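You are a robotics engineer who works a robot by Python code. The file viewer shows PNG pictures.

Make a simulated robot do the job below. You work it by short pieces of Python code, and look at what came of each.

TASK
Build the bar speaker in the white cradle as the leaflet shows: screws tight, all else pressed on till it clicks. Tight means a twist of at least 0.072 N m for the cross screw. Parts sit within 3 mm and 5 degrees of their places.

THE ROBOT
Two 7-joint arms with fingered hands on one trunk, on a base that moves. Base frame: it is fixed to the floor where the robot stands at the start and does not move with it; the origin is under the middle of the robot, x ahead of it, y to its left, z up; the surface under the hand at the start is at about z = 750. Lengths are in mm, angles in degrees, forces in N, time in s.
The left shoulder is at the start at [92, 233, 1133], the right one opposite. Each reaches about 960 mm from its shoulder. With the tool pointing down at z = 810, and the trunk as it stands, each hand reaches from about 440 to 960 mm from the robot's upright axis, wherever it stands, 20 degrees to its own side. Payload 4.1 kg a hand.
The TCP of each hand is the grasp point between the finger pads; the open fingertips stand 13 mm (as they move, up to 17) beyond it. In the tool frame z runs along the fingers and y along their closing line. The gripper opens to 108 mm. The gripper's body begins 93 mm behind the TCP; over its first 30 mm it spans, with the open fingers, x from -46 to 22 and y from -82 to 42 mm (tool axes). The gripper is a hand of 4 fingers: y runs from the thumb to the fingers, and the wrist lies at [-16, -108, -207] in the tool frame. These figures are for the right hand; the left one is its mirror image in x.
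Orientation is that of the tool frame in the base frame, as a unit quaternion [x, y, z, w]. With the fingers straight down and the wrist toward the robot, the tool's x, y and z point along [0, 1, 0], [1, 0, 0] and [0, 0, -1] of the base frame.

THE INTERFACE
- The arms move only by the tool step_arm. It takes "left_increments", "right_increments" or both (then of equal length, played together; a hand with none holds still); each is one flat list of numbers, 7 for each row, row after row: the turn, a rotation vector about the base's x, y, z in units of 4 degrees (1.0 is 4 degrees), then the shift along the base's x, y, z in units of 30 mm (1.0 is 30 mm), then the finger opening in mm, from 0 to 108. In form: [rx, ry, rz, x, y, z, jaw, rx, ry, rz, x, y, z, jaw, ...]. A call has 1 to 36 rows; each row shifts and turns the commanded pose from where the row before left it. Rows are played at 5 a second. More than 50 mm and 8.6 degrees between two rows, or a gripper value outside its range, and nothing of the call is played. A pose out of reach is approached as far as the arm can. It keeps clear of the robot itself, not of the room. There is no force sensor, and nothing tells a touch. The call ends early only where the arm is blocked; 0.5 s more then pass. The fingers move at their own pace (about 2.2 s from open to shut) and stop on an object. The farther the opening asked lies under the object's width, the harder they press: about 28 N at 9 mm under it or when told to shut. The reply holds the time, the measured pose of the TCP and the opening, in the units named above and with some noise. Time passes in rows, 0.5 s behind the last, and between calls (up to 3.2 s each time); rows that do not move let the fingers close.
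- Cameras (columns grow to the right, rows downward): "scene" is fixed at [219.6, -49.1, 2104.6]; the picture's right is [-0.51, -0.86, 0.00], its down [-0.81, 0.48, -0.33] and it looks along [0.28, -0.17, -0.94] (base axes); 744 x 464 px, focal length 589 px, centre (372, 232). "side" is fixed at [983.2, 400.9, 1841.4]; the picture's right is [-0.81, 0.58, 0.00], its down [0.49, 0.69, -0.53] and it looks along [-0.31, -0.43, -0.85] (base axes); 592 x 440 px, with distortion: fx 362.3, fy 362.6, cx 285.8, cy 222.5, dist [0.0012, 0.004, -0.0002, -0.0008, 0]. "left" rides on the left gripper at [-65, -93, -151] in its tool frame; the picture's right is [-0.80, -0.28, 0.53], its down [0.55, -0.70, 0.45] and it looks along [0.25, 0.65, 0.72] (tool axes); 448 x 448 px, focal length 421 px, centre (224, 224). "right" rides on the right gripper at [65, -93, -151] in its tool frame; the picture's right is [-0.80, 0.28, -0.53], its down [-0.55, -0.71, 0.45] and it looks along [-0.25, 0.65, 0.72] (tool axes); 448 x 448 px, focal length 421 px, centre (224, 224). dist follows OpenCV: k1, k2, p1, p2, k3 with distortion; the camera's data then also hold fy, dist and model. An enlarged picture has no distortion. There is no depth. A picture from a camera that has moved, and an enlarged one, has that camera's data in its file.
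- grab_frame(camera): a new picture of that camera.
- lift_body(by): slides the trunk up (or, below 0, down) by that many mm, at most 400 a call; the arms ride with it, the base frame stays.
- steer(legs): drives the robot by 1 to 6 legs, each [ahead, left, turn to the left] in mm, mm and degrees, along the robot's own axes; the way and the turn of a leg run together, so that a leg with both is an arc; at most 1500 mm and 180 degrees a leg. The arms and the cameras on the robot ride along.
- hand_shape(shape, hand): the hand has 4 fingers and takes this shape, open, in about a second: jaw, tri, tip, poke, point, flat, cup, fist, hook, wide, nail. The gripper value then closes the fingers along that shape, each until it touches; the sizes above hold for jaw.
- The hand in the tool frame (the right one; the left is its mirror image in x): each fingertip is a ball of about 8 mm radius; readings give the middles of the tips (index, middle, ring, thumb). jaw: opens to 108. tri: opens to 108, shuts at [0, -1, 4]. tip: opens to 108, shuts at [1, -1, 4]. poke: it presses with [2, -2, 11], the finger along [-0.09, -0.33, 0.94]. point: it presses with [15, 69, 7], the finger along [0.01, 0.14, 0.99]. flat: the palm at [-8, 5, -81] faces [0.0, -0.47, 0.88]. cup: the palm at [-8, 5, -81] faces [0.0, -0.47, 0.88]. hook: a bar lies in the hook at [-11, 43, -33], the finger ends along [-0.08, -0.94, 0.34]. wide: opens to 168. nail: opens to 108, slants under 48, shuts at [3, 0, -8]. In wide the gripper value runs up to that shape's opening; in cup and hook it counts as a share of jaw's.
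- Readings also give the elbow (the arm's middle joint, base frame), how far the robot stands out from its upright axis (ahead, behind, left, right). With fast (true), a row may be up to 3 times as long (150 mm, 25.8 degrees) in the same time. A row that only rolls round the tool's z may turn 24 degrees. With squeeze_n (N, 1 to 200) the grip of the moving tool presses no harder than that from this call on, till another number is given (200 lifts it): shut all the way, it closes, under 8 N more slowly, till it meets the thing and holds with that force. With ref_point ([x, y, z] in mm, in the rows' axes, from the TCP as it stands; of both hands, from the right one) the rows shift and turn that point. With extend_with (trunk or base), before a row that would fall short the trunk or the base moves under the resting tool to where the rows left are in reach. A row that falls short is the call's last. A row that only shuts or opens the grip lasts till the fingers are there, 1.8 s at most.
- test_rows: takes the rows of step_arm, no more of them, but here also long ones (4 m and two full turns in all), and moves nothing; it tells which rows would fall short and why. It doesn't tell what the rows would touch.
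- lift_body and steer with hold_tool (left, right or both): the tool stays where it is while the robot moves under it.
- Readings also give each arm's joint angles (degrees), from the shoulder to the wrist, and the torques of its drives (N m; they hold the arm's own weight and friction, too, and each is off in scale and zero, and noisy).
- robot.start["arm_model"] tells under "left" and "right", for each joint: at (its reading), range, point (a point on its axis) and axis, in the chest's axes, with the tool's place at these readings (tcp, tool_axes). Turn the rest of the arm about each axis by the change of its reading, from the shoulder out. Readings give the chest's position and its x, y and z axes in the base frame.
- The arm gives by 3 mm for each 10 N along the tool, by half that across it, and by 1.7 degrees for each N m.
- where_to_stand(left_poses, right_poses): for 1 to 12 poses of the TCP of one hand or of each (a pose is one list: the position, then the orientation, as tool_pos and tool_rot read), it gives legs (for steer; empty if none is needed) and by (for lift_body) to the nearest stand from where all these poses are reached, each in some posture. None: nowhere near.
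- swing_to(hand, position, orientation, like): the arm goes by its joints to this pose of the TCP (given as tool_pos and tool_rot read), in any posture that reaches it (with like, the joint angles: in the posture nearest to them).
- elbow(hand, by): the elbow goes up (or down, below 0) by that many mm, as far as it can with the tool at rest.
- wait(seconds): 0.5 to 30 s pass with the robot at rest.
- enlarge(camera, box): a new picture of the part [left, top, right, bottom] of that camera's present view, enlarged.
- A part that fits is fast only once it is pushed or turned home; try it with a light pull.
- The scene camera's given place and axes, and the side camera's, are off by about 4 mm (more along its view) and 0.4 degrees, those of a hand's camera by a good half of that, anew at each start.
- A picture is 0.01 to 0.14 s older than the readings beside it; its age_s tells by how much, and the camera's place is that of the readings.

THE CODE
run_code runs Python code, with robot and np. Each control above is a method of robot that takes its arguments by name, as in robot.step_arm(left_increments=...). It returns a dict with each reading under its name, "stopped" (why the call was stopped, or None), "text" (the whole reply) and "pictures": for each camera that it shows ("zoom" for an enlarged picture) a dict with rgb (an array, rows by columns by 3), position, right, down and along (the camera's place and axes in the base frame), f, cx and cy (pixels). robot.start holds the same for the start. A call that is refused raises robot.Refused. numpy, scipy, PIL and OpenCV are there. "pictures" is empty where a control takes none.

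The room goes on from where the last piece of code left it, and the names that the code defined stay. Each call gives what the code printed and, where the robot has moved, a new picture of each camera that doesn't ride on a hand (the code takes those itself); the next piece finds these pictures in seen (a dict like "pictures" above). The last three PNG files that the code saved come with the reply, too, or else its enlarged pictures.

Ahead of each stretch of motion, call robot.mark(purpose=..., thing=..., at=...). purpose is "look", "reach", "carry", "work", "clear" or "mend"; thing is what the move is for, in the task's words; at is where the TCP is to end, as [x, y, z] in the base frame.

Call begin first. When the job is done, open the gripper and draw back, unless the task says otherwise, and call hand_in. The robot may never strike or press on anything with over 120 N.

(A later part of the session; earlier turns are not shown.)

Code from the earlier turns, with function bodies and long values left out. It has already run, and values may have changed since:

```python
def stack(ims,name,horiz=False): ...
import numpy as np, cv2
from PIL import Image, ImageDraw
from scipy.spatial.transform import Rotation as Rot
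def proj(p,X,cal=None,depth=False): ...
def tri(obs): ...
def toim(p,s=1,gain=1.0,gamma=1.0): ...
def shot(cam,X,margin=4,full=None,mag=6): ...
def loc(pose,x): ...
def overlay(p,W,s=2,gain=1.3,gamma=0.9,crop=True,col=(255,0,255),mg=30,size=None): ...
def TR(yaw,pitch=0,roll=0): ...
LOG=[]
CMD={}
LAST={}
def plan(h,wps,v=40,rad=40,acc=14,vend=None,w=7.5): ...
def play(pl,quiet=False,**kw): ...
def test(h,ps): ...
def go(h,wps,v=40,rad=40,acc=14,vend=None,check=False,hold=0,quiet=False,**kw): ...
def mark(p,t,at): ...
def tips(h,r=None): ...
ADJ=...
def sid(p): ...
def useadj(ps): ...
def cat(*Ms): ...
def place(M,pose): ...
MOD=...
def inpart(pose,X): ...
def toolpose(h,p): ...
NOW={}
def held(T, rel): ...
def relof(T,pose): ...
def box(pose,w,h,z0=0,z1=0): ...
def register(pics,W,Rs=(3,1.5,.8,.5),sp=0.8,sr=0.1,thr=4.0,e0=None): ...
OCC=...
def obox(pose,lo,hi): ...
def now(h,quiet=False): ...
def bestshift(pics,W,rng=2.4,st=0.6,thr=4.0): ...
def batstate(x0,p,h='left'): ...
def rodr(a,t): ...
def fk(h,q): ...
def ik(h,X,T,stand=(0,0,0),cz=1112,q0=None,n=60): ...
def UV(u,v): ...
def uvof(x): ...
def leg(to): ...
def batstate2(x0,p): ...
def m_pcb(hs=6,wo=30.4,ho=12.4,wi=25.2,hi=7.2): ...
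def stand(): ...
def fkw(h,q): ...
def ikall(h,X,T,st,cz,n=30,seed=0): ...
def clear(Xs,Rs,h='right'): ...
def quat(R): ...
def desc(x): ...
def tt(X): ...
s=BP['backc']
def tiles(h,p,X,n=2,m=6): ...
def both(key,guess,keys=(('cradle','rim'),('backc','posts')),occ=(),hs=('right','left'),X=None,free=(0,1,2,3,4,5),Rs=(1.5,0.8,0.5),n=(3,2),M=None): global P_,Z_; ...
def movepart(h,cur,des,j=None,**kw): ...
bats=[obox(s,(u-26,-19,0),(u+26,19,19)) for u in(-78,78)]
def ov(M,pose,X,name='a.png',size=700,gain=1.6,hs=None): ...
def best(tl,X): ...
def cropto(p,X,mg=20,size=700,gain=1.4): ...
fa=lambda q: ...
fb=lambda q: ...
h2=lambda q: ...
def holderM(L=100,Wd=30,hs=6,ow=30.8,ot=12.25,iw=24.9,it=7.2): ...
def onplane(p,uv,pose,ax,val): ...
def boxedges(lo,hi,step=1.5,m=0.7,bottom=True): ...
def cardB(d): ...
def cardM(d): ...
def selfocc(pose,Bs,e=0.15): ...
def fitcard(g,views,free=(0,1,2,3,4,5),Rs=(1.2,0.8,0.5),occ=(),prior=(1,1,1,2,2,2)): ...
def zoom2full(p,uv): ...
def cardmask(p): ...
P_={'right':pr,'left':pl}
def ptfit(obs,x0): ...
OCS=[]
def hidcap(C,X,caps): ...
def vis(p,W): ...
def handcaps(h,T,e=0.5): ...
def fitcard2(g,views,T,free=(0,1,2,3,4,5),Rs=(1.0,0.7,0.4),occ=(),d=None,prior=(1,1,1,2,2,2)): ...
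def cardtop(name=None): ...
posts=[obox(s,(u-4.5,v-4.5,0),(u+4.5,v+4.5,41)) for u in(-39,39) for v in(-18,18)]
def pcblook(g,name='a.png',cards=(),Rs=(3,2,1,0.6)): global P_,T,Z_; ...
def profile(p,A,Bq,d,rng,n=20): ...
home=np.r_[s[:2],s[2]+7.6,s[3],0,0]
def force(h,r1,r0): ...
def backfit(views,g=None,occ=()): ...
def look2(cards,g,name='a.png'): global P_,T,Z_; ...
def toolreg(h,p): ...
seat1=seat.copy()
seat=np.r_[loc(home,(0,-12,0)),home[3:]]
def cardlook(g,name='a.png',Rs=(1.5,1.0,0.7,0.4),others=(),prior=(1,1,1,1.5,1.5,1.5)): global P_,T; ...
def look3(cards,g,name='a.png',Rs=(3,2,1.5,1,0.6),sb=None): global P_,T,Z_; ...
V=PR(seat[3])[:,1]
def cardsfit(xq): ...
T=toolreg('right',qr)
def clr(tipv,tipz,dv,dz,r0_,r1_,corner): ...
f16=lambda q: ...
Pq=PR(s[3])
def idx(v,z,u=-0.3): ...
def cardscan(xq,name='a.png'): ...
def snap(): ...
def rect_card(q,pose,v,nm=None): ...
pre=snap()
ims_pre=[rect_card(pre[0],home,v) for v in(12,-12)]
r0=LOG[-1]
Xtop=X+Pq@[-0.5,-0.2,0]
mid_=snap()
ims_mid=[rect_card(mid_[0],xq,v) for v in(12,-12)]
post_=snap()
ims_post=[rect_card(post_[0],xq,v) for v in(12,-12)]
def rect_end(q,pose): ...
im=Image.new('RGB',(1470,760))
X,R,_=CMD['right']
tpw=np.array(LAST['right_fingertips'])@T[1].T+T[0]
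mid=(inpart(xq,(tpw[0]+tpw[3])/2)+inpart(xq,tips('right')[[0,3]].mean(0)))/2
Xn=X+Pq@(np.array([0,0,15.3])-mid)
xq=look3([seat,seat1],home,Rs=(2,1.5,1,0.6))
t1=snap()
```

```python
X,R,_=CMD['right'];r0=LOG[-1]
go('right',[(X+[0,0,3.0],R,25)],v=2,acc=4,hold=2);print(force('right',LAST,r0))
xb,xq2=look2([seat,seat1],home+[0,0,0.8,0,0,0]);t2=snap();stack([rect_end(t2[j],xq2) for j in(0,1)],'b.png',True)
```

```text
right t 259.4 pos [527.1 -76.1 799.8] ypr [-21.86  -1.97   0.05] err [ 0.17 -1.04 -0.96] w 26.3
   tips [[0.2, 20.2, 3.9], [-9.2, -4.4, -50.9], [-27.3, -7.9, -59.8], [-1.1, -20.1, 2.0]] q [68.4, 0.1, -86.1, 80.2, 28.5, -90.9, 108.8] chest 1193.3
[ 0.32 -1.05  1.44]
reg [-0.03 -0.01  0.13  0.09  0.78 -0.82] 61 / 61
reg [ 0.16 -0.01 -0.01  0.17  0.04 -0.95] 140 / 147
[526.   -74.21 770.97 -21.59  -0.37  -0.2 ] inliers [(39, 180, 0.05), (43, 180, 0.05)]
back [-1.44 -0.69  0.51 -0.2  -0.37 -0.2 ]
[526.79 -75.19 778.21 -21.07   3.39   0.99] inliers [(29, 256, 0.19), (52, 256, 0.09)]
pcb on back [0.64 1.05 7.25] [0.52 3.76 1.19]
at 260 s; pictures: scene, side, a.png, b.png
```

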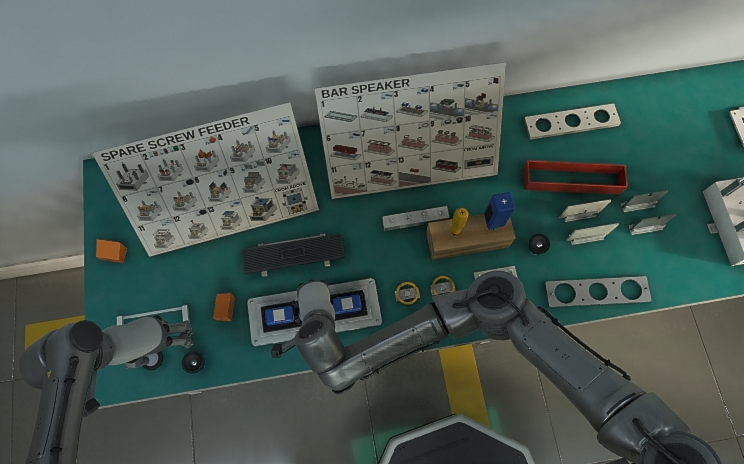

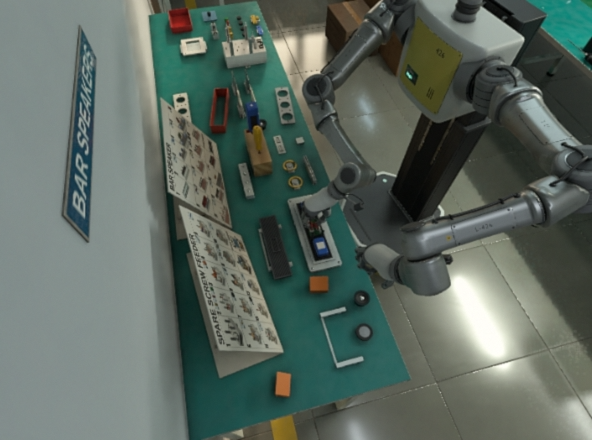

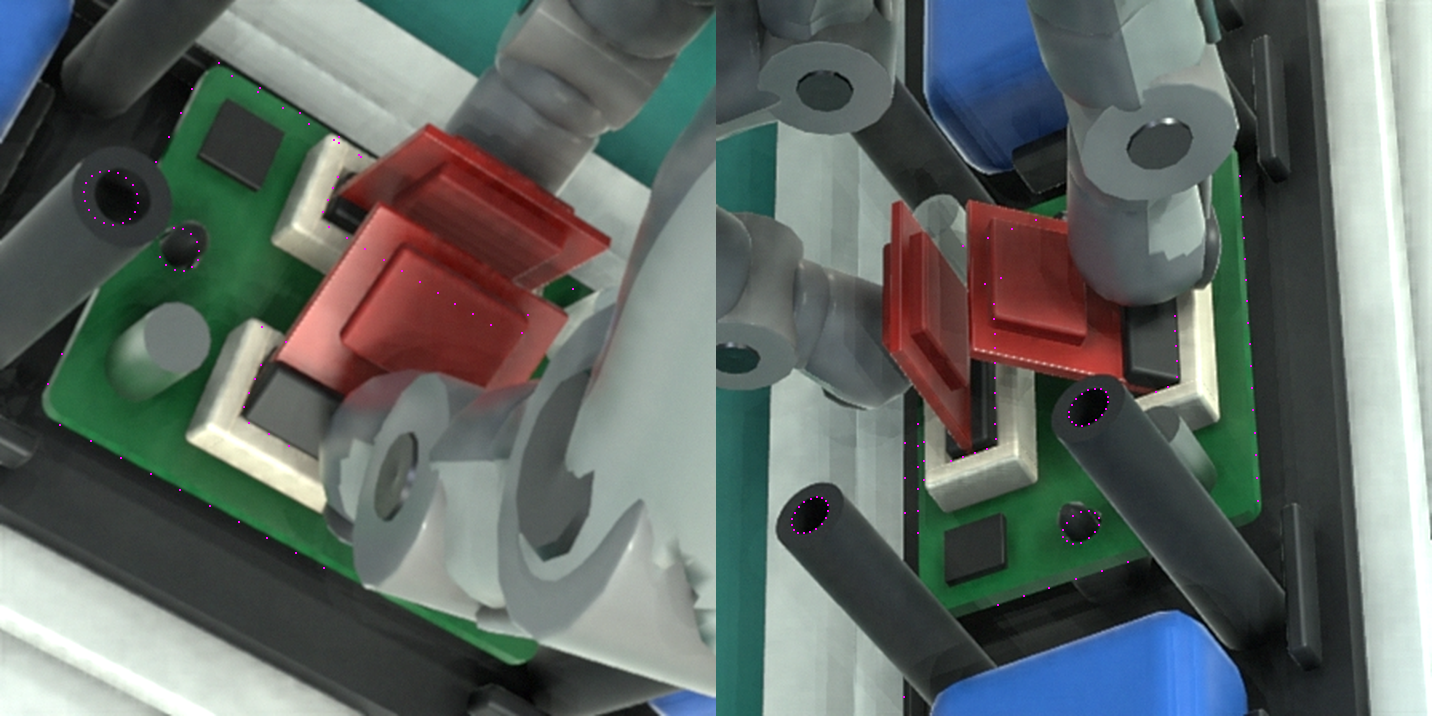

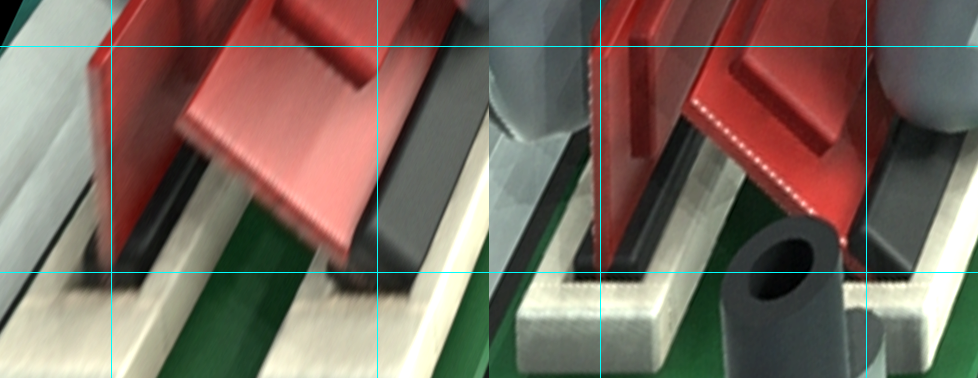

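```python
X,R,_=CMD['right'];mark('mend','red card 2',X+[0,0,55])
play({'right':[(X+[0,0,-0.7],R,31),(X+[0,0,-0.7],R,38),(X,R,40)]},quiet=True,squeeze_n=200)
go('right',[(X+[0,0,52],R,40)],v=16,acc=8)
print(LAST["right joints allow a turn about the tool's z of"],LAST["left joints allow a turn about the tool's z of"])
xq=look3([seat,seat1],home,Rs=(2,1.5,1,0.6));t3=snap();stack([rect_end(t3[j],xq) for j in(0,1)],'b.png',True)
stack([toim(q,1.8,1.8) for q in t3],'c.png',True)
```

```text
right t 262.7 pos [527.4 -75.4 853.6] ypr [-21.86  -1.97   0.05] err [ 0.47 -0.34  0.84] w 39.7
   tips [[0.2, 28.1, 4.4], [-9.2, -4.4, -50.9], [-27.3, -7.9, -59.8], [-1.6, -27.6, 2.3]] q [71.7, 1.7, -81.9, 85.3, 31.3, -96.0, 107.5] chest 1193.8
Traceback (most recent call last):
  File "code170", line 4, in <module>
    print(LAST["right joints allow a turn about the tool's z of"],LAST["left joints allow a turn about the tool's z of"])
                                                                  ~~~~^^^^^^^^^^^^^^^^^^^^^^^^^^^^^^^^^^^^^^^^^^^^^^^^^^
KeyError: "left joints allow a turn about the tool's z of"
at 263 s; pictures: scene, side
```

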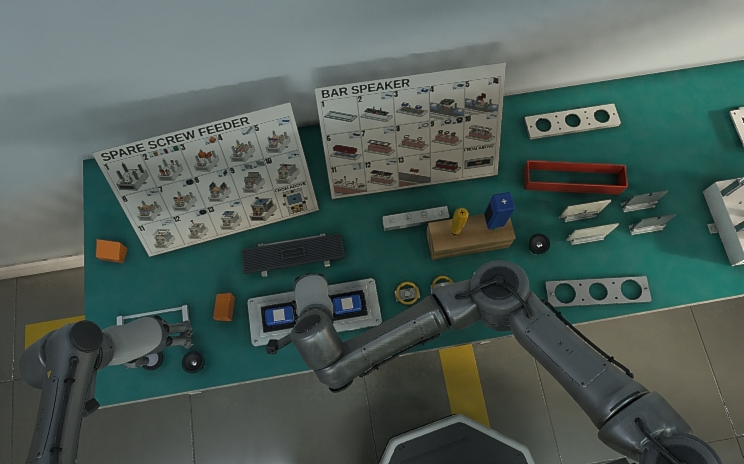

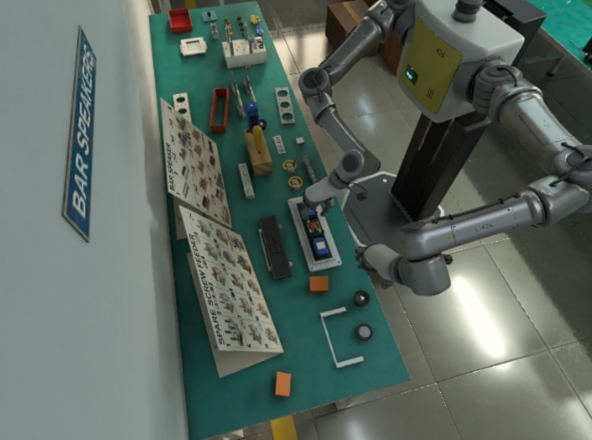

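```python
print(LAST["right joints allow a turn about the tool's z of"])
xq=look3([seat,seat1],home,Rs=(2,1.5,1,0.6));t3=snap();stack([rect_end(t3[j],xq) for j in(0,1)],'b.png',True)
stack([toim(q,2,1.8) for q in t3],'c.png',True)
```

```text
[60.0, -90.0]
reg [-0.03 -0.19 -0.09 -1.33 -1.63 -0.67] 38 / 38
reg [ 0.04 -0.16 -0.03 -0.6  -0.39 -1.01] 74 / 77
[525.98 -75.37 779.49 -21.26   0.61  -0.18] inliers [(62, 256, 0.06), (64, 256, 0.07)]
pcb [-0.36 -0.28  1.42  0.13  0.61 -0.18]
at 263 s; pictures: a.png, b.png, c.png
```

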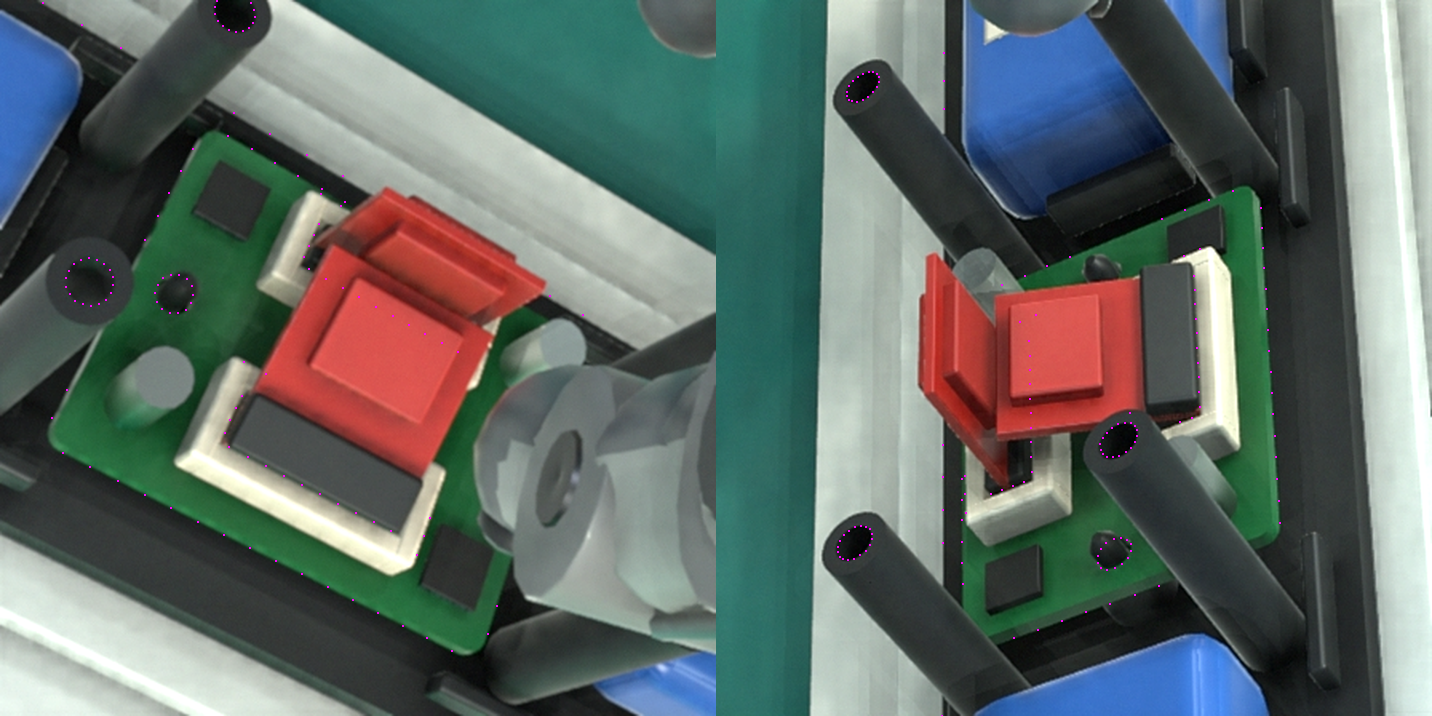

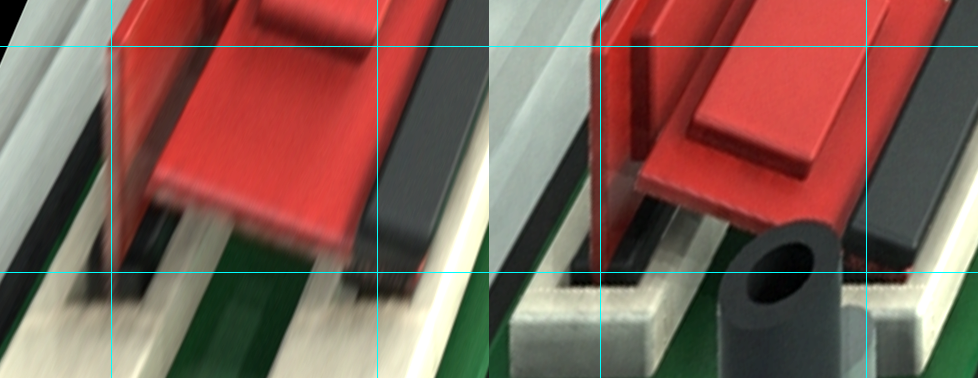

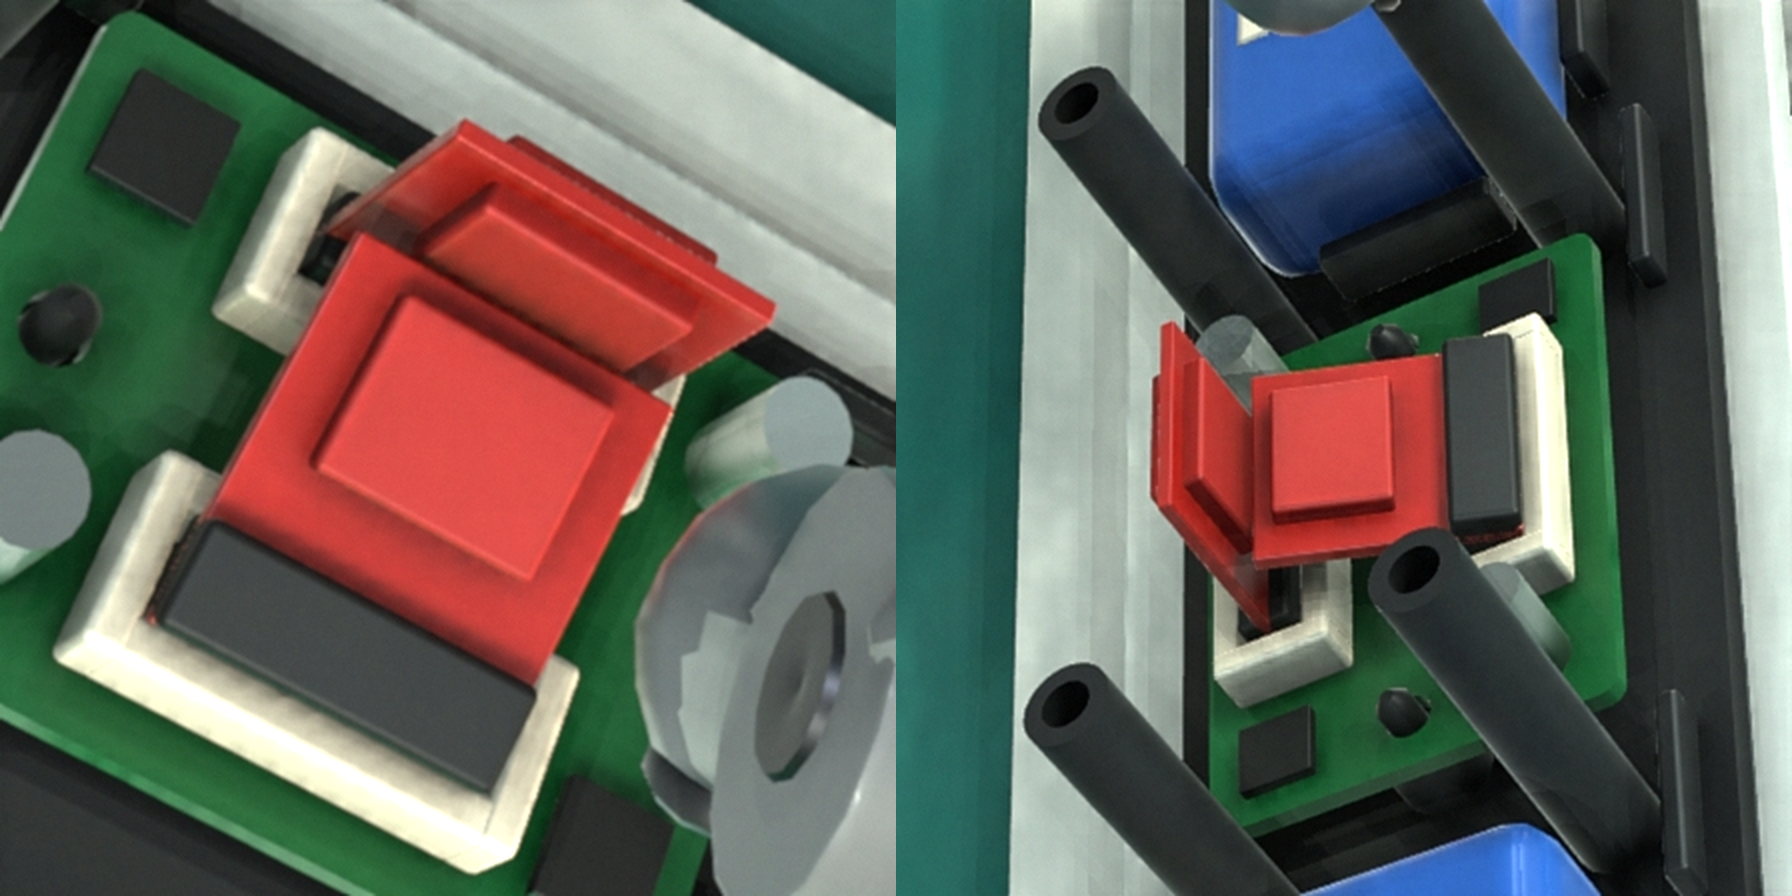

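```python
qr,ql=t3
obs=[(qr,(357,236),(-12,-0.8,26.3)),(qr,(672,407),(12,-0.8,26.3)),(qr,(404,294),(-7.8,-2.8,23.6)),(qr,(614,408),(7.8,-2.8,23.6)),(qr,(314,464),(-7.8,-2.8,11.5)),(qr,(528,579),(7.8,-2.8,11.5)),(qr,(215,520),(-12,-3,6.5)),(qr,(537,692),(12,-3,6.5)),(qr,(162,622),(-12,-3,0)),(qr,(488,790),(12,-3,0)),
(ql,(1254-896,557),(-12,-0.8,26.3)),(ql,(1254-896,378),(12,-0.8,26.3)),(ql,(1273-896,513),(-7.8,-2.8,23.6)),(ql,(1393-896,497),(-7.8,-2.8,11.5)),(ql,(1388-896,376),(7.8,-2.8,11.5)),(ql,(1450-896,524),(-12,-3,6.5)),(ql,(1517-896,515),(-12,-3,0)),(ql,(1510-896,335),(12,-3,0))]
kt=ptfit(obs,seat+[-3,1,8,0,-70,0]);print(inpart(xq,kt[:3]),kt[3:]-xq[3:])
for nm,a_,b_ in [('plug near-left bottom',(162,622),(1517-896,515)),('plug near-right bottom',(488,790),(1510-896,335)),('plug top-left',(215,520),(1450-896,524)),('bump bl',(314,464),(1393-896,497)),('bump tl',(404,294),(1273-896,513)),('board tl',(357,236),(1254-896,557))]:
    X_,e_=tri([(qr,h2(a_)),(ql,h2(b_))]);print(nm,inpart(xq,X_),inpart(kt,X_),e_)
import importlib.util as iu;print([m for m in('numba','mujoco','pybullet','torch','jax') if iu.find_spec(m)]);import os;print(os.cpu_count())
```

```text
[511.83 -69.47 784.88 -20.06 -68.86   1.44] res [1.17 0.75 0.34 0.04 0.55 0.62 0.25 0.31 0.42 0.4  0.77 0.82 0.14 0.42 0.72 0.19 0.18 0.19]
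[ -0.35 -15.27   5.56] [  1.21 -69.47   1.61]
plug near-left bottom [-11.71 -16.02   8.04] [-11.42  -2.32   0.16] [0.05 0.05]
plug near-right bottom [ 11.37 -16.13   8.24] [11.65 -3.1   0.15] [0.09 0.09]
plug top-left [-11.85 -10.01  10.26] [-11.56  -2.29   6.56] [0.04 0.04]
bump bl [-8.24 -5.22 12.8 ] [-7.97 -3.07 11.94] [0.05 0.05]
bump tl [-8.27  5.61 16.6 ] [-8.01 -2.84 23.42] [0.1 0.1]
board tl [-12.39   7.87  16.04] [-12.1   -1.42  25.34] [0.23 0.23]
['mujoco']
2
at 263 s; pictures: none, as the robot has not moved
```

```python
import time
def sim2d(path,rb,mu_p,mu_f,pt,T_=1.2,dt=2.5e-4,th0=69.0,rec=False):
    """path: (N,K,2) ball waypoints; mm, g, s -> forces in uN; returns tilt and foot height"""
    N=len(path);m=4.0;I=m*70.;hc=12.0;kc=4e6;kf=2.0e6;g=9810.
    cb=[(0*pt,3.25-hc,pt/2,3.25),(0*pt,13.15-hc,0.8+0*pt,13.15),(0*pt,17.55-hc,2.8+0*pt,6.05)]
    sb=[(-16.85,3.05,1.25,3.05),(-7.15,3.05,1.25,3.05),(7.15,3.05,1.25,3.05),(12,19.3,2.8,6.05),(0,-3,30,3.0+1.2)]
    cv=np.array([np.stack([a*b[2],b[1]+c_*b[3]+0*pt],-1) for b in cb for a in(-1,1) for c_ in(-1,1)]).transpose(1,0,2)
    sv=np.array([(-15.6,6.1),(-18.1,6.1),(-8.4,6.1),(-5.9,6.1),(9.2,13.25)])
    th=np.full(N,-np.radians(th0));P=np.stack([-15.2-hc*np.sin(th),5.9+hc*np.cos(th)],-1);Vv=np.zeros((N,2));w=np.zeros(N)
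    SB=np.array(sb);CB=np.stack([np.stack([b[0],b[1]+0*pt,b[2],b[3]+0*pt],-1) for b in cb],1)
    s1=np.zeros((N,12,len(sb)));s2=np.zeros((N,5,3));s3=np.zeros((N,3));n=int(T_/dt);K=path.shape[1];out=[];Fm=np.zeros(N)
    def inbox(d,hw):
        pen=hw-np.abs(d);ins=(pen>0).all(-1);ax=pen[...,0]<pen[...,1];nrm=np.stack([np.where(ax,np.sign(d[...,0]),0),np.where(ax,0,np.sign(d[...,1]))],-1);return np.where(ins,pen.min(-1),0),nrm
    def con(pen,nrm,vel,s_,k,mu):
        t=np.stack([-nrm[...,1],nrm[...,0]],-1);vn=(vel*nrm).sum(-1);vt=(vel*t).sum(-1);fn=np.where(pen>0,np.maximum(k*pen-900*vn,0),0)
        s_[:]=np.clip(s_+vt*dt,-mu*fn/k,mu*fn/k);return fn[...,None]*nrm-(k*s_)[...,None]*t
    for i in range(n):
        u=np.clip((i*dt-0.1)/(T_-0.35),0,1)*(K-1);j=min(int(u),K-2);Bp=path[:,j]+(path[:,j+1]-path[:,j])*(u-j);Bv=(path[:,j+1]-path[:,j])*((K-1)/(T_-0.35) if 0<u<K-1 else 0)
        c_,s_=np.cos(th),np.sin(th);rot=lambda a,sg=1:np.stack([c_.reshape(-1,*[1]*(a.ndim-2))*a[...,0]-sg*s_.reshape(-1,*[1]*(a.ndim-2))*a[...,1],sg*s_.reshape(-1,*[1]*(a.ndim-2))*a[...,0]+c_.reshape(-1,*[1]*(a.ndim-2))*a[...,1]],-1)
        vel=lambda r:Vv[:,None]+w[:,None,None]*np.stack([-r[...,1],r[...,0]],-1)
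        r=rot(cv);pen,nr=inbox((P[:,None]+r)[:,:,None]-SB[:,:2],SB[:,2:]);f=con(pen,nr,vel(r)[:,:,None],s1,kc,mu_p[:,None,None]).sum(2);F=f.sum(1);M=(r[...,0]*f[...,1]-r[...,1]*f[...,0]).sum(1)
        r=sv[None]-P[:,None];pen,nr=inbox(rot(r,-1)[:,:,None]-CB[:,None,:,:2],CB[:,None,:,2:]);f=con(pen,-rot(nr),vel(r)[:,:,None],s2,kc,mu_p[:,None,None]).sum(2);F+=f.sum(1);M+=(r[...,0]*f[...,1]-r[...,1]*f[...,0]).sum(1)
        bl=rot((Bp-P)[:,None],-1);q=np.clip(bl-CB[...,:2],-CB[...,2:],CB[...,2:])+CB[...,:2];d=q-bl;L=np.linalg.norm(d,axis=-1)+1e-9;r=rot(q)
        f=con(np.maximum(rb[:,None]-L,0),rot(d/L[...,None]),vel(r)-Bv[:,None],s3,kf,mu_f[:,None]);F+=f.sum(1);M+=(r[...,0]*f[...,1]-r[...,1]*f[...,0]).sum(1);Fm=np.maximum(Fm,np.linalg.norm(f.sum(1),axis=1))
        Vv+=dt*(F/m-[0,g]-8*Vv);w+=dt*(M/I-8*w);P+=dt*Vv;th+=dt*w
        if rec and i%200==0:out.append(np.c_[-np.degrees(th),P[:,0]+hc*np.sin(th),P[:,1]-hc*np.cos(th)])
    return -np.degrees(th),P[:,0]+hc*np.sin(th),P[:,1]-hc*np.cos(th),Fm/1e6,out
rng=np.random.default_rng(0);N=300
def mkpaths(N):
    a=np.c_[rng.uniform(-22,-10,N),np.zeros(N)];top=lambda v:np.where(v<-18.9,8.1+np.sqrt(np.maximum(64-(v+16.1)**2,0)),8.1+8.55+(v+16.1)*0.38)
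    p0=np.c_[a[:,0],top(a[:,0])+2];p1=np.c_[a[:,0],top(a[:,0])-rng.uniform(0.3,2,N)]
    p2=p1+np.c_[rng.uniform(-6,2,N),rng.uniform(-3,1,N)];p3=np.c_[rng.uniform(-25,-18,N),rng.uniform(12,17,N)];p2[:,1]=np.maximum(p2[:,1],13);p4=p3+[-5,5]
    return np.stack([p0,p1,p2,p3,p4],1)
paths=mkpaths(N);t0_=time.time()
res=sim2d(paths,np.full(N,8.),np.full(N,0.45),np.full(N,1.0),np.full(N,5.7));print(time.time()-t0_)
print(np.histogram(res[0],[-90,-30,30,60,80,120])[0])
for i in np.argsort(np.abs(res[0]))[:14]:print(np.round(paths[i,1:4].ravel(),1),[round(float(a[i]),1) for a in res[:4]])
```

```text
20.7170889377594
[  0   0   4 290   6]
[-18.1  14.9 -18.8  13.  -23.9  16.6] [56.0, -15.1, 3.5, 3.2]
[-18.3  14.5 -17.8  15.2 -18.9  12.2] [56.2, -15.1, 3.5, 3.2]
[-14.   16.6 -18.   17.  -18.5  12.1] [59.3, -15.2, 3.5, 3.3]
[-17.   15.1 -19.7  13.1 -19.9  12.6] [59.5, -15.1, 3.5, 2.6]
[-18.5  14.2 -16.7  13.  -22.3  12.7] [61.2, -15.2, 3.5, 3.7]
[-17.3  15.  -15.7  13.3 -21.9  12.4] [61.8, -15.2, 3.5, 3.7]
[-13.3  16.3 -19.2  16.3 -18.4  12.5] [62.0, -15.2, 3.5, 2.6]
[-17.   15.6 -16.2  13.  -21.1  14.2] [63.0, -15.2, 3.5, 3.5]
[-16.9  15.3 -16.   13.  -24.4  15.8] [63.0, -15.2, 3.5, 3.6]
[-17.6  14.6 -17.3  13.4 -21.4  13.1] [63.1, -15.3, 3.5, 2.6]
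[-14.9  15.4 -13.   14.3 -18.7  13.1] [63.2, -15.3, 3.5, 4.4]
[-10.2  17.4 -13.4  17.8 -19.2  12.4] [63.2, -15.3, 3.5, 3.0]
[-16.3  14.9 -15.4  13.9 -18.4  12.7] [63.2, -15.3, 3.4, 3.3]
[-17.6  14.3 -17.4  13.3 -24.8  15. ] [63.2, -15.3, 3.5, 2.6]
at 263 s; pictures: none, as the robot has not moved
```

```python
U=Pq[:,0]
def lean(R,a): return Rot.from_rotvec(np.radians(-a)*U).as_matrix()@R   # a>0: wrist leans away from the robot
for h,yw in(('right',s[3]+90),('left',s[3]-90)):
    R0=TR(yw,-2,0);pk=loc(xq,(0,0,16));print(h,(lean(R0,20)@[0,0,-1])@Pq)
    ps=plan(h,[(pk+[0,0,45],lean(R0,5),36),(pk,lean(R0,5),36),(pk+[0,0,50],lean(R0,5),36),(loc(xq,(0,-12,60)),lean(R0,-62),36),(loc(xq,(0,-12,20)),lean(R0,-62),36)],v=60,acc=30)
    print(len(ps),test(h,ps))
    st=stand();
    for Rr,Xx in((lean(R0,5),pk),(lean(R0,-62),loc(xq,(0,-12,20)))):
        print(desc(ikall(h,Xx,Rr,st[0] if isinstance(st,tuple) and len(st)==2 else st,LAST['chest position'][2])) if False else '')
print(stand(),LAST['left_joint angles'],LAST['right_joint angles']);print([j['range'] for j in robot.start['arm_model']['right']['joints']] if 'joints' in robot.start['arm_model']['right'] else robot.start['arm_model']['right'].keys())
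```

```text
right [0.03 0.34 0.94]
17 every row is in reach
right fingertips at the last pose, as now bent (base frame): [[527.0, -46.0, 797.0], [475.0, -62.0, 830.0], [474.0, -66.0, 850.0], [509.0, -98.0, 798.0]]


left [-0.03  0.34  0.94]
15 left hand would fall short: row 11, 12, 13, 14, 15 (row 11: the arm would meet the other arm; short by 3.0 mm and 13.0 degrees; another posture of the arm reaches the last pose; with extend_with the robot looks for a place from which the rows are in reach)
left fingertips at the last pose, as now bent (base frame): [[496.0, -108.0, 789.0], [505.0, -111.0, 806.0], [479.0, -48.0, 850.0], [533.0, -35.0, 800.0]]


((-92.4, -145.6, -11.8), 1193.8) [83.5, 89.4, -95.7, 88.4, 143.8, -62.6, -80.7] [71.7, 1.7, -81.9, 85.3, 31.3, -96.0, 107.5]
dict_keys(['at', 'range', 'point', 'axis', 'slides', 'tcp', 'tool_axes'])
at 263 s; pictures: scene, side
```

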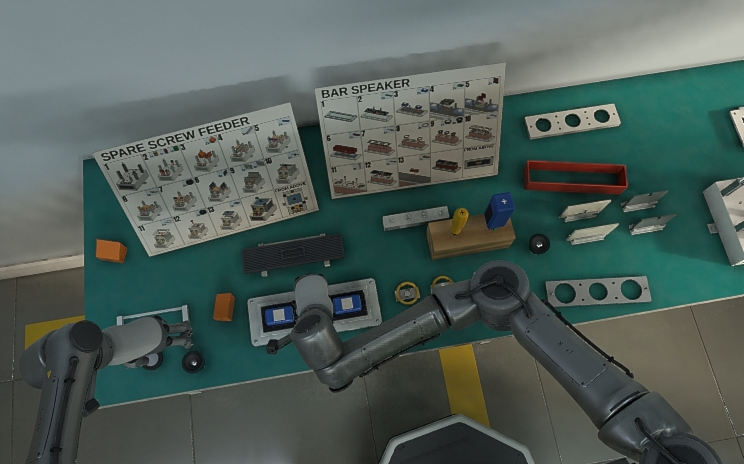

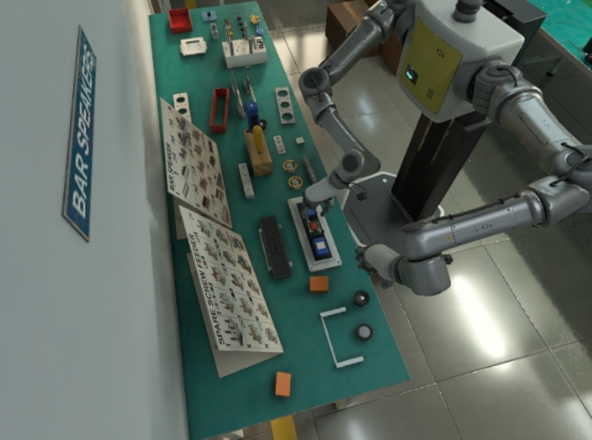

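```python
R0=TR(s[3]+90,-1.5,0);Rk=lean(R0,4);X,R,_=CMD['right']
tmid=np.array([-0.8,0,3.6]);pk=loc(xq,(-0.3,0.8,12.3))
Xk=pk-Rk@tmid;mark('mend','red card 2',Xk)
go('right',[(Xk+[0,0,42],Rk,33),(Xk+[0,0,14],Rk,33)],v=30,rad=10,acc=8,check=True)
def look4(g,cards=(),X=None,name='a.png',fitp=True,hs=('right','left')):
    """register both hand pictures on the back plate's posts and the PCB"""
    global P_,T,Z_
    P_={h:now(h,True) for h in hs};T=toolpose('right',P_['right']);Z_={h:tiles(h,P_[h],box(s,200,70,0,42),2) for h in hs}
    oc=[obox(a,(-12,-3,0),(12,3,26.5)) for a in cards];OCS[:]=handcaps('right',T,2);W=cat(place(MOD['posts'],s),place(MOD['pcb'],g))
    for h in hs:
        pics=Z_[h]+[P_[h]];OCC[:]=bats+oc+posts;e=register(pics,W,e0=bestshift(pics,W),Rs=(1.5,1,0.6,0.4),sp=1.2);ADJ[sid(pics[0])]=e;useadj(pics)
    X=box(g,64,48,-2,26) if X is None else X;Z_['q']=[shot(h,X,full=P_[h]) for h in hs];useadj(Z_['q']);T=toolreg('right',Z_['q'][0])
    ims=[]
    for q in Z_['q']:
        Wq=W[vis(q,W)];o1,o2=OCC[:],OCS[:];OCC[:]=[];OCS[:]=[];ims.append(overlay(q,Wq,s=1.6,crop=False,gain=1.8));OCC[:]=o1;OCS[:]=o2
    stack(ims,name,True);OCC[:]=[];OCS[:]=[]
    tw=np.array(LAST['right_fingertips'])@T[1].T+T[0];print('tips cam',[inpart(g,t) for t in tw[[0,3]]],'read',[inpart(g,t) for t in tips('right')[[0,3]]]);return tw
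xq0=xq.copy();tw=look4(xq0,[kt,seat1])
```

```text
right t 267.0 pos [527.6 -76.7 810. ] ypr [68.14 -1.4   4.24] err [ 1.41 -1.51  0.56] w 34.1
   tips [[0.0, 25.5, 4.4], [-9.2, -4.4, -50.9], [-27.3, -7.9, -59.8], [-1.9, -25.4, 3.5]] q [81.5, 16.1, -93.8, 82.2, 86.2, -29.5, 3.2] chest 1193.1
reg [ 0.03 -0.11  0.06  0.64 -1.9  -0.62] 95 / 106
reg [ 0.07 -0.13 -0.05 -0.47 -0.14 -0.82] 139 / 141
tips cam [array([-23.89,   1.85,  25.94]), array([27.03,  3.29, 25.27])] read [array([-24.87,   2.21,  26.8 ]), array([26.05,  3.64, 26.14])]
at 267 s; pictures: scene, side, a.png
```

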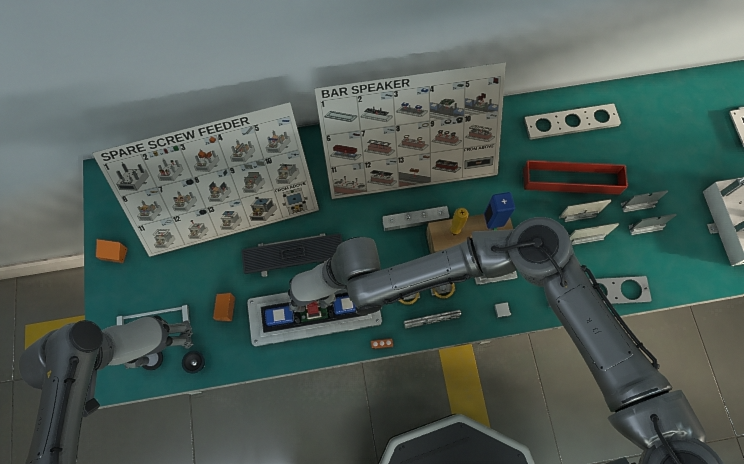

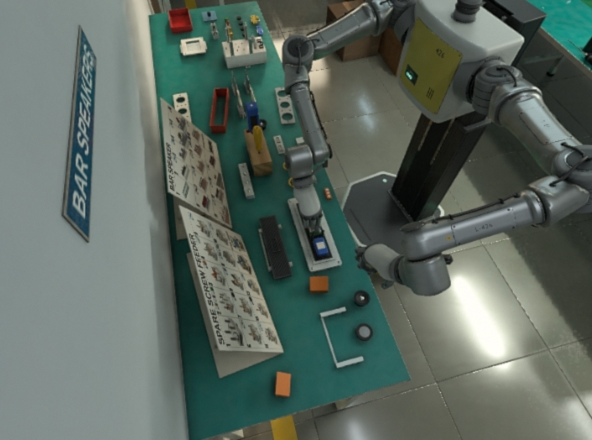

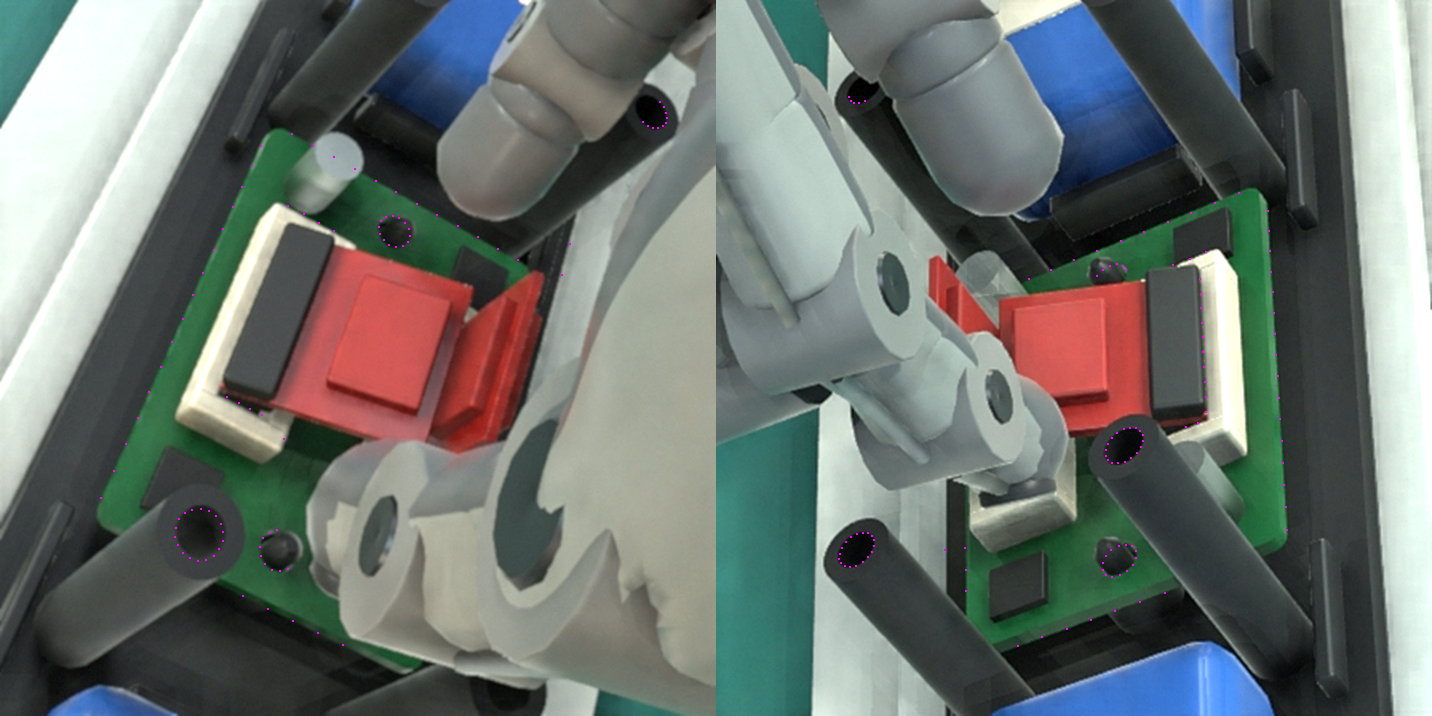

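```python
X,R,_=CMD['right'];mid=(inpart(xq0,tw[[0,3]].mean(0))+inpart(xq0,tips('right')[[0,3]].mean(0)))/2
Rk=lean(TR(s[3]+90.4,-0.5,0),3.5)
Xn=X+Pq@(np.array([-0.3,0.9,12.9])-mid)
go('right',[(Xn+[0,0,7],Rk,29),(Xn,Rk,29)],v=5,rad=2,acc=4);r0=LOG[-2];print(force('right',LAST,r0))
tw=look4(xq0,[kt,seat1])
```

```text
right t 268.1 pos [526.3 -74.  797.6] ypr [68.53 -0.58  3.73] err [ 1.33 -0.77  1.3 ] w 32.1
   tips [[0.7, 21.8, 3.7], [-8.3, -4.4, -49.6], [-25.9, -8.5, -58.6], [-1.1, -23.2, 3.0]] q [80.7, 14.8, -94.5, 80.8, 85.6, -29.5, 2.6] chest 1193.1
[ 0.7  -0.17  0.66]
reg [ 0.04 -0.15  0.04  0.88 -2.18 -0.42] 57 / 64
reg [ 0.05 -0.13 -0.05 -0.51 -0.03 -0.8 ] 118 / 123
tips cam [array([-21.36,  -0.99,  13.51]), array([23.65,  0.82, 13.39])] read [array([-23.19,  -0.91,  14.77]), array([21.82,  0.77, 14.74])]
at 268 s; pictures: scene, side, a.png
```

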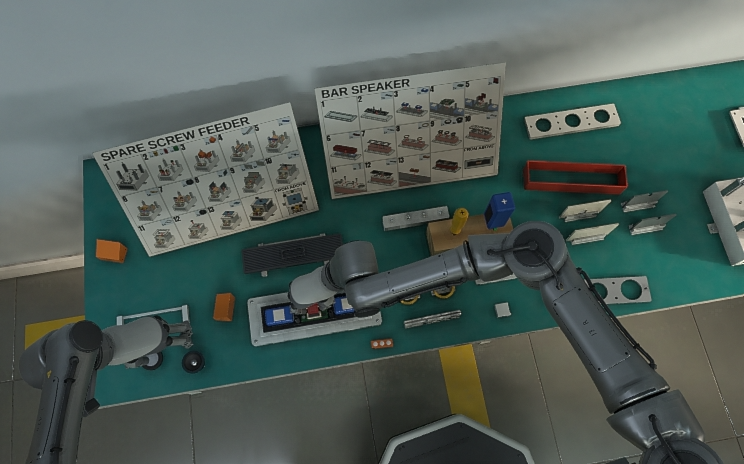

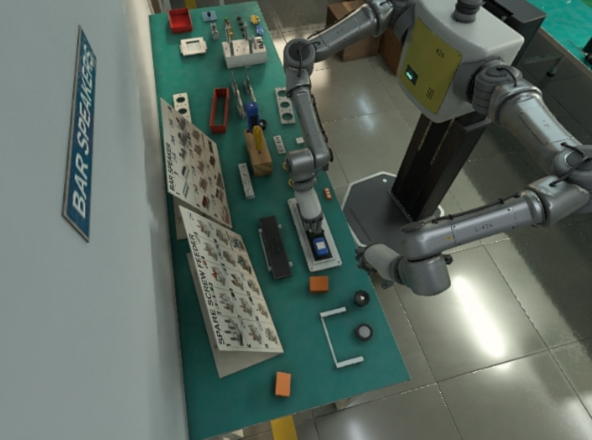

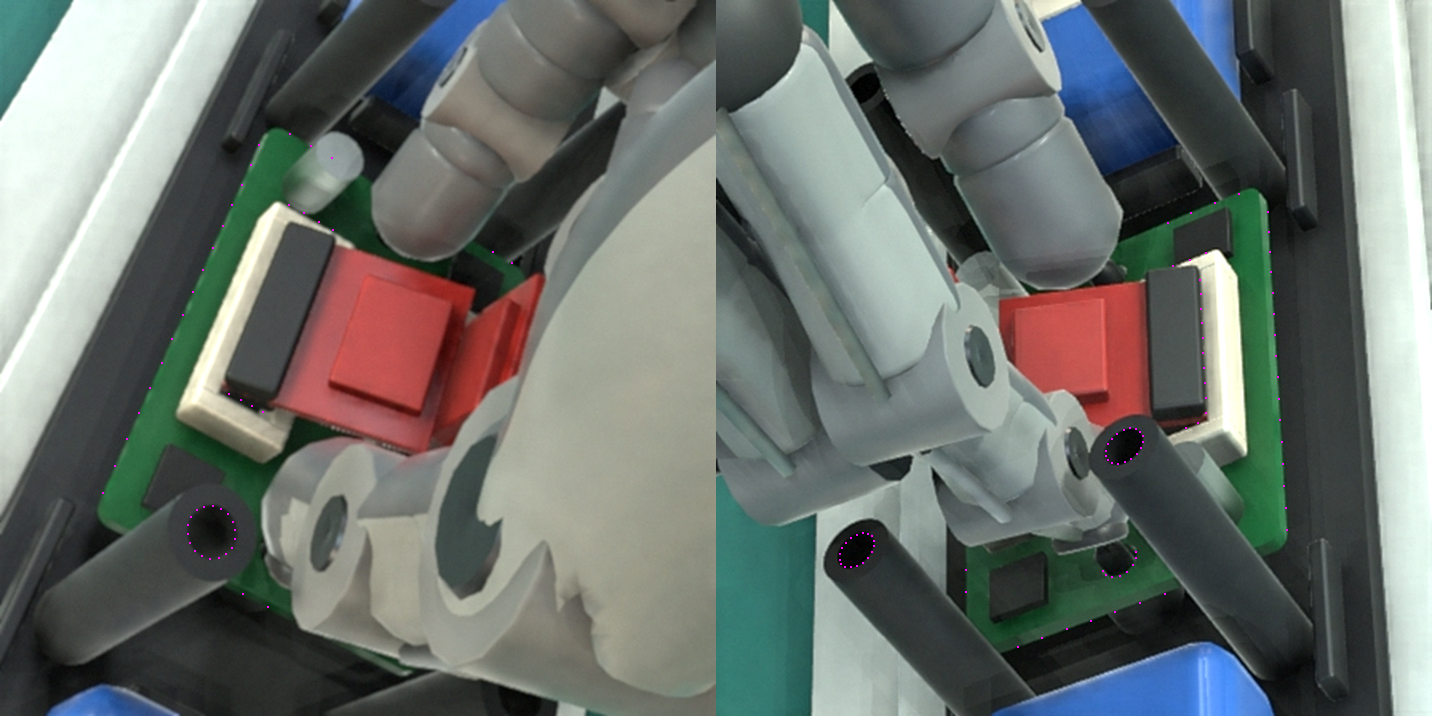

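```python
X,R,_=CMD['right'];Xn=X+Pq@[-0.6,1.0,-1.6]
play({'right':[(Xn,R,29),(Xn,R,29)]},quiet=True)
play({'right':[(Xn,R,14)]*2},squeeze_n=3)
tw=look4(xq0,[kt,seat1])
```

```text
right t 270.2 pos [528.  -74.3 795.6] ypr [68.53 -0.58  3.73] err [ 1.88 -1.26  0.9 ] w 22.1
   tips [[-0.2, 17.4, 4.6], [-9.0, -4.3, -56.0], [-26.2, -5.9, -65.7], [-1.9, -18.5, 2.7]] q [80.6, 14.5, -94.3, 80.2, 85.9, -29.6, 2.0] chest 1192.7
reg [-0.   -0.04  0.03 -0.88 -2.38  0.61] 74 / 75
reg [ 0.01 -0.11 -0.09 -0.36 -0.51 -1.17] 119 / 125
tips cam [array([-17.61,   1.13,  11.46]), array([18.32,  2.89, 12.73])] read [array([-19.14,   1.58,  11.73]), array([16.78,  3.28, 13.02])]
at 270 s; pictures: scene, side, a.png
```

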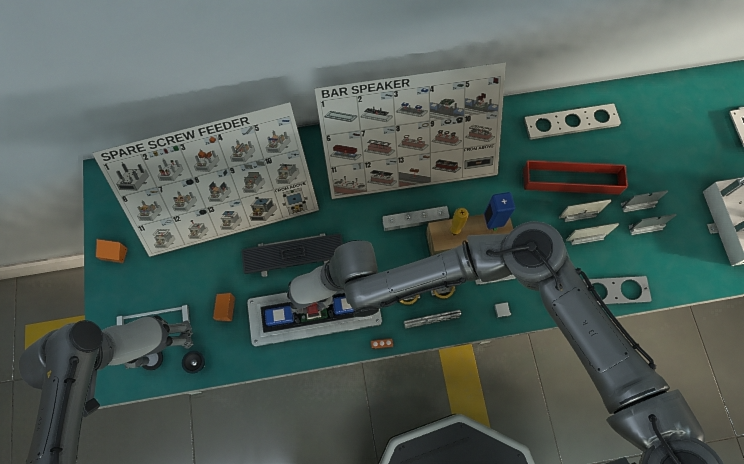

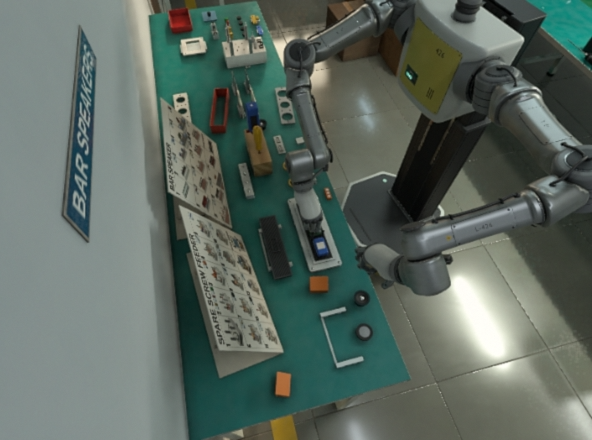

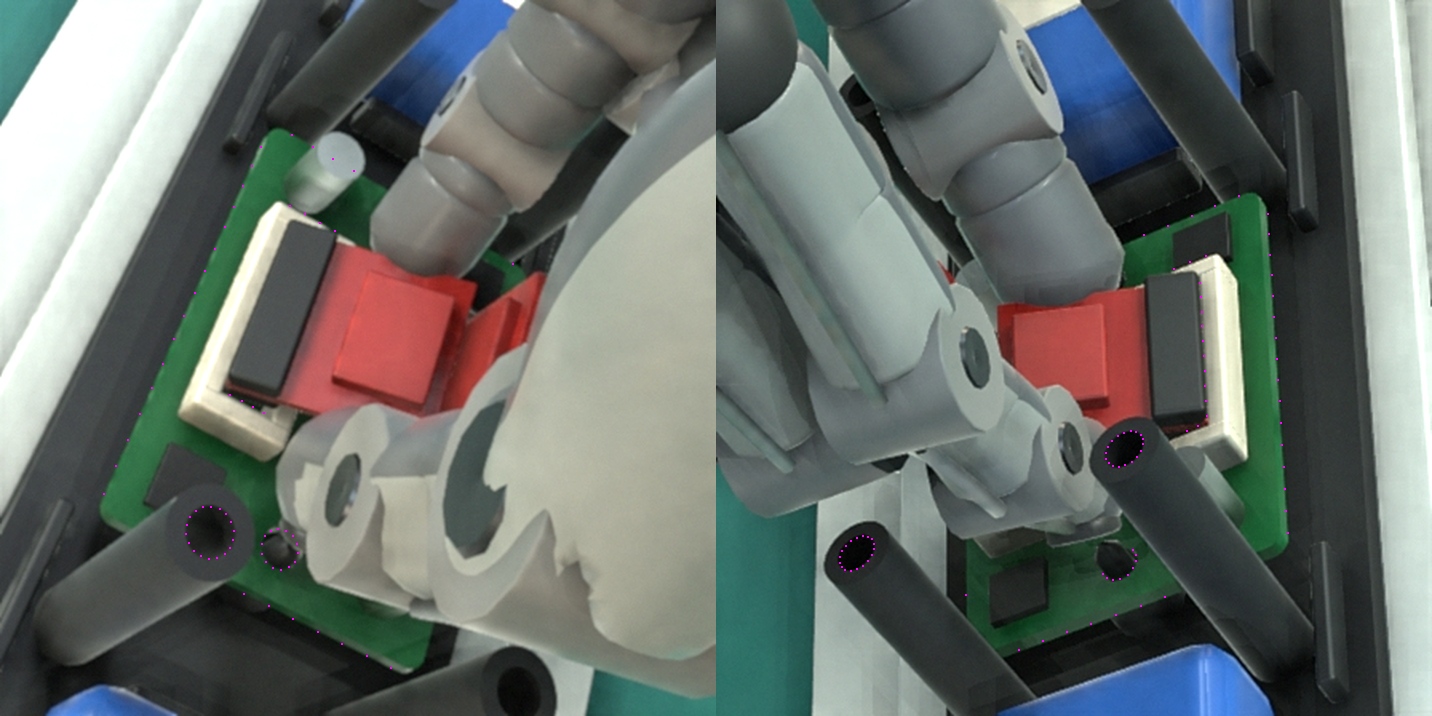

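```python
X,R,_=CMD['right'];rel=relof(T,kt)
go('right',[(X+[0,0,4]-0.7*V,R,14),(X+[0,0,12]-4*V,R,14),(X+[0,0,24]-6*V,R,14)],v=5,rad=3,acc=4)
g=held(NOW['right'] if now('right',True) else None,rel)
tw=look4(xq0,[g,seat1],X=box(home,64,48,0,45))
```

```text
right t 271.7 pos [521.8 -71.3 818.2] ypr [68.53 -0.58  3.73] err [ 1.27 -0.45 -0.5 ] w 22.1
   tips [[-0.2, 17.4, 4.6], [-8.6, -3.8, -56.2], [-26.2, -5.9, -65.7], [-1.9, -18.5, 2.7]] q [82.4, 16.1, -93.8, 83.9, 84.1, -30.5, 5.9] chest 1192.7
reg [ 0.03 -0.04  0.04 -0.59 -2.36  0.28] 102 / 105
reg [ 0.03 -0.07 -0.05 -0.47 -0.22 -0.87] 139 / 147
tips cam [array([-17.93,  -5.37,  34.24]), array([17.99, -3.58, 35.48])] read [array([-19.62,  -5.05,  34.4 ]), array([16.31, -3.35, 35.69])]
at 272 s; pictures: scene, side, a.png
```

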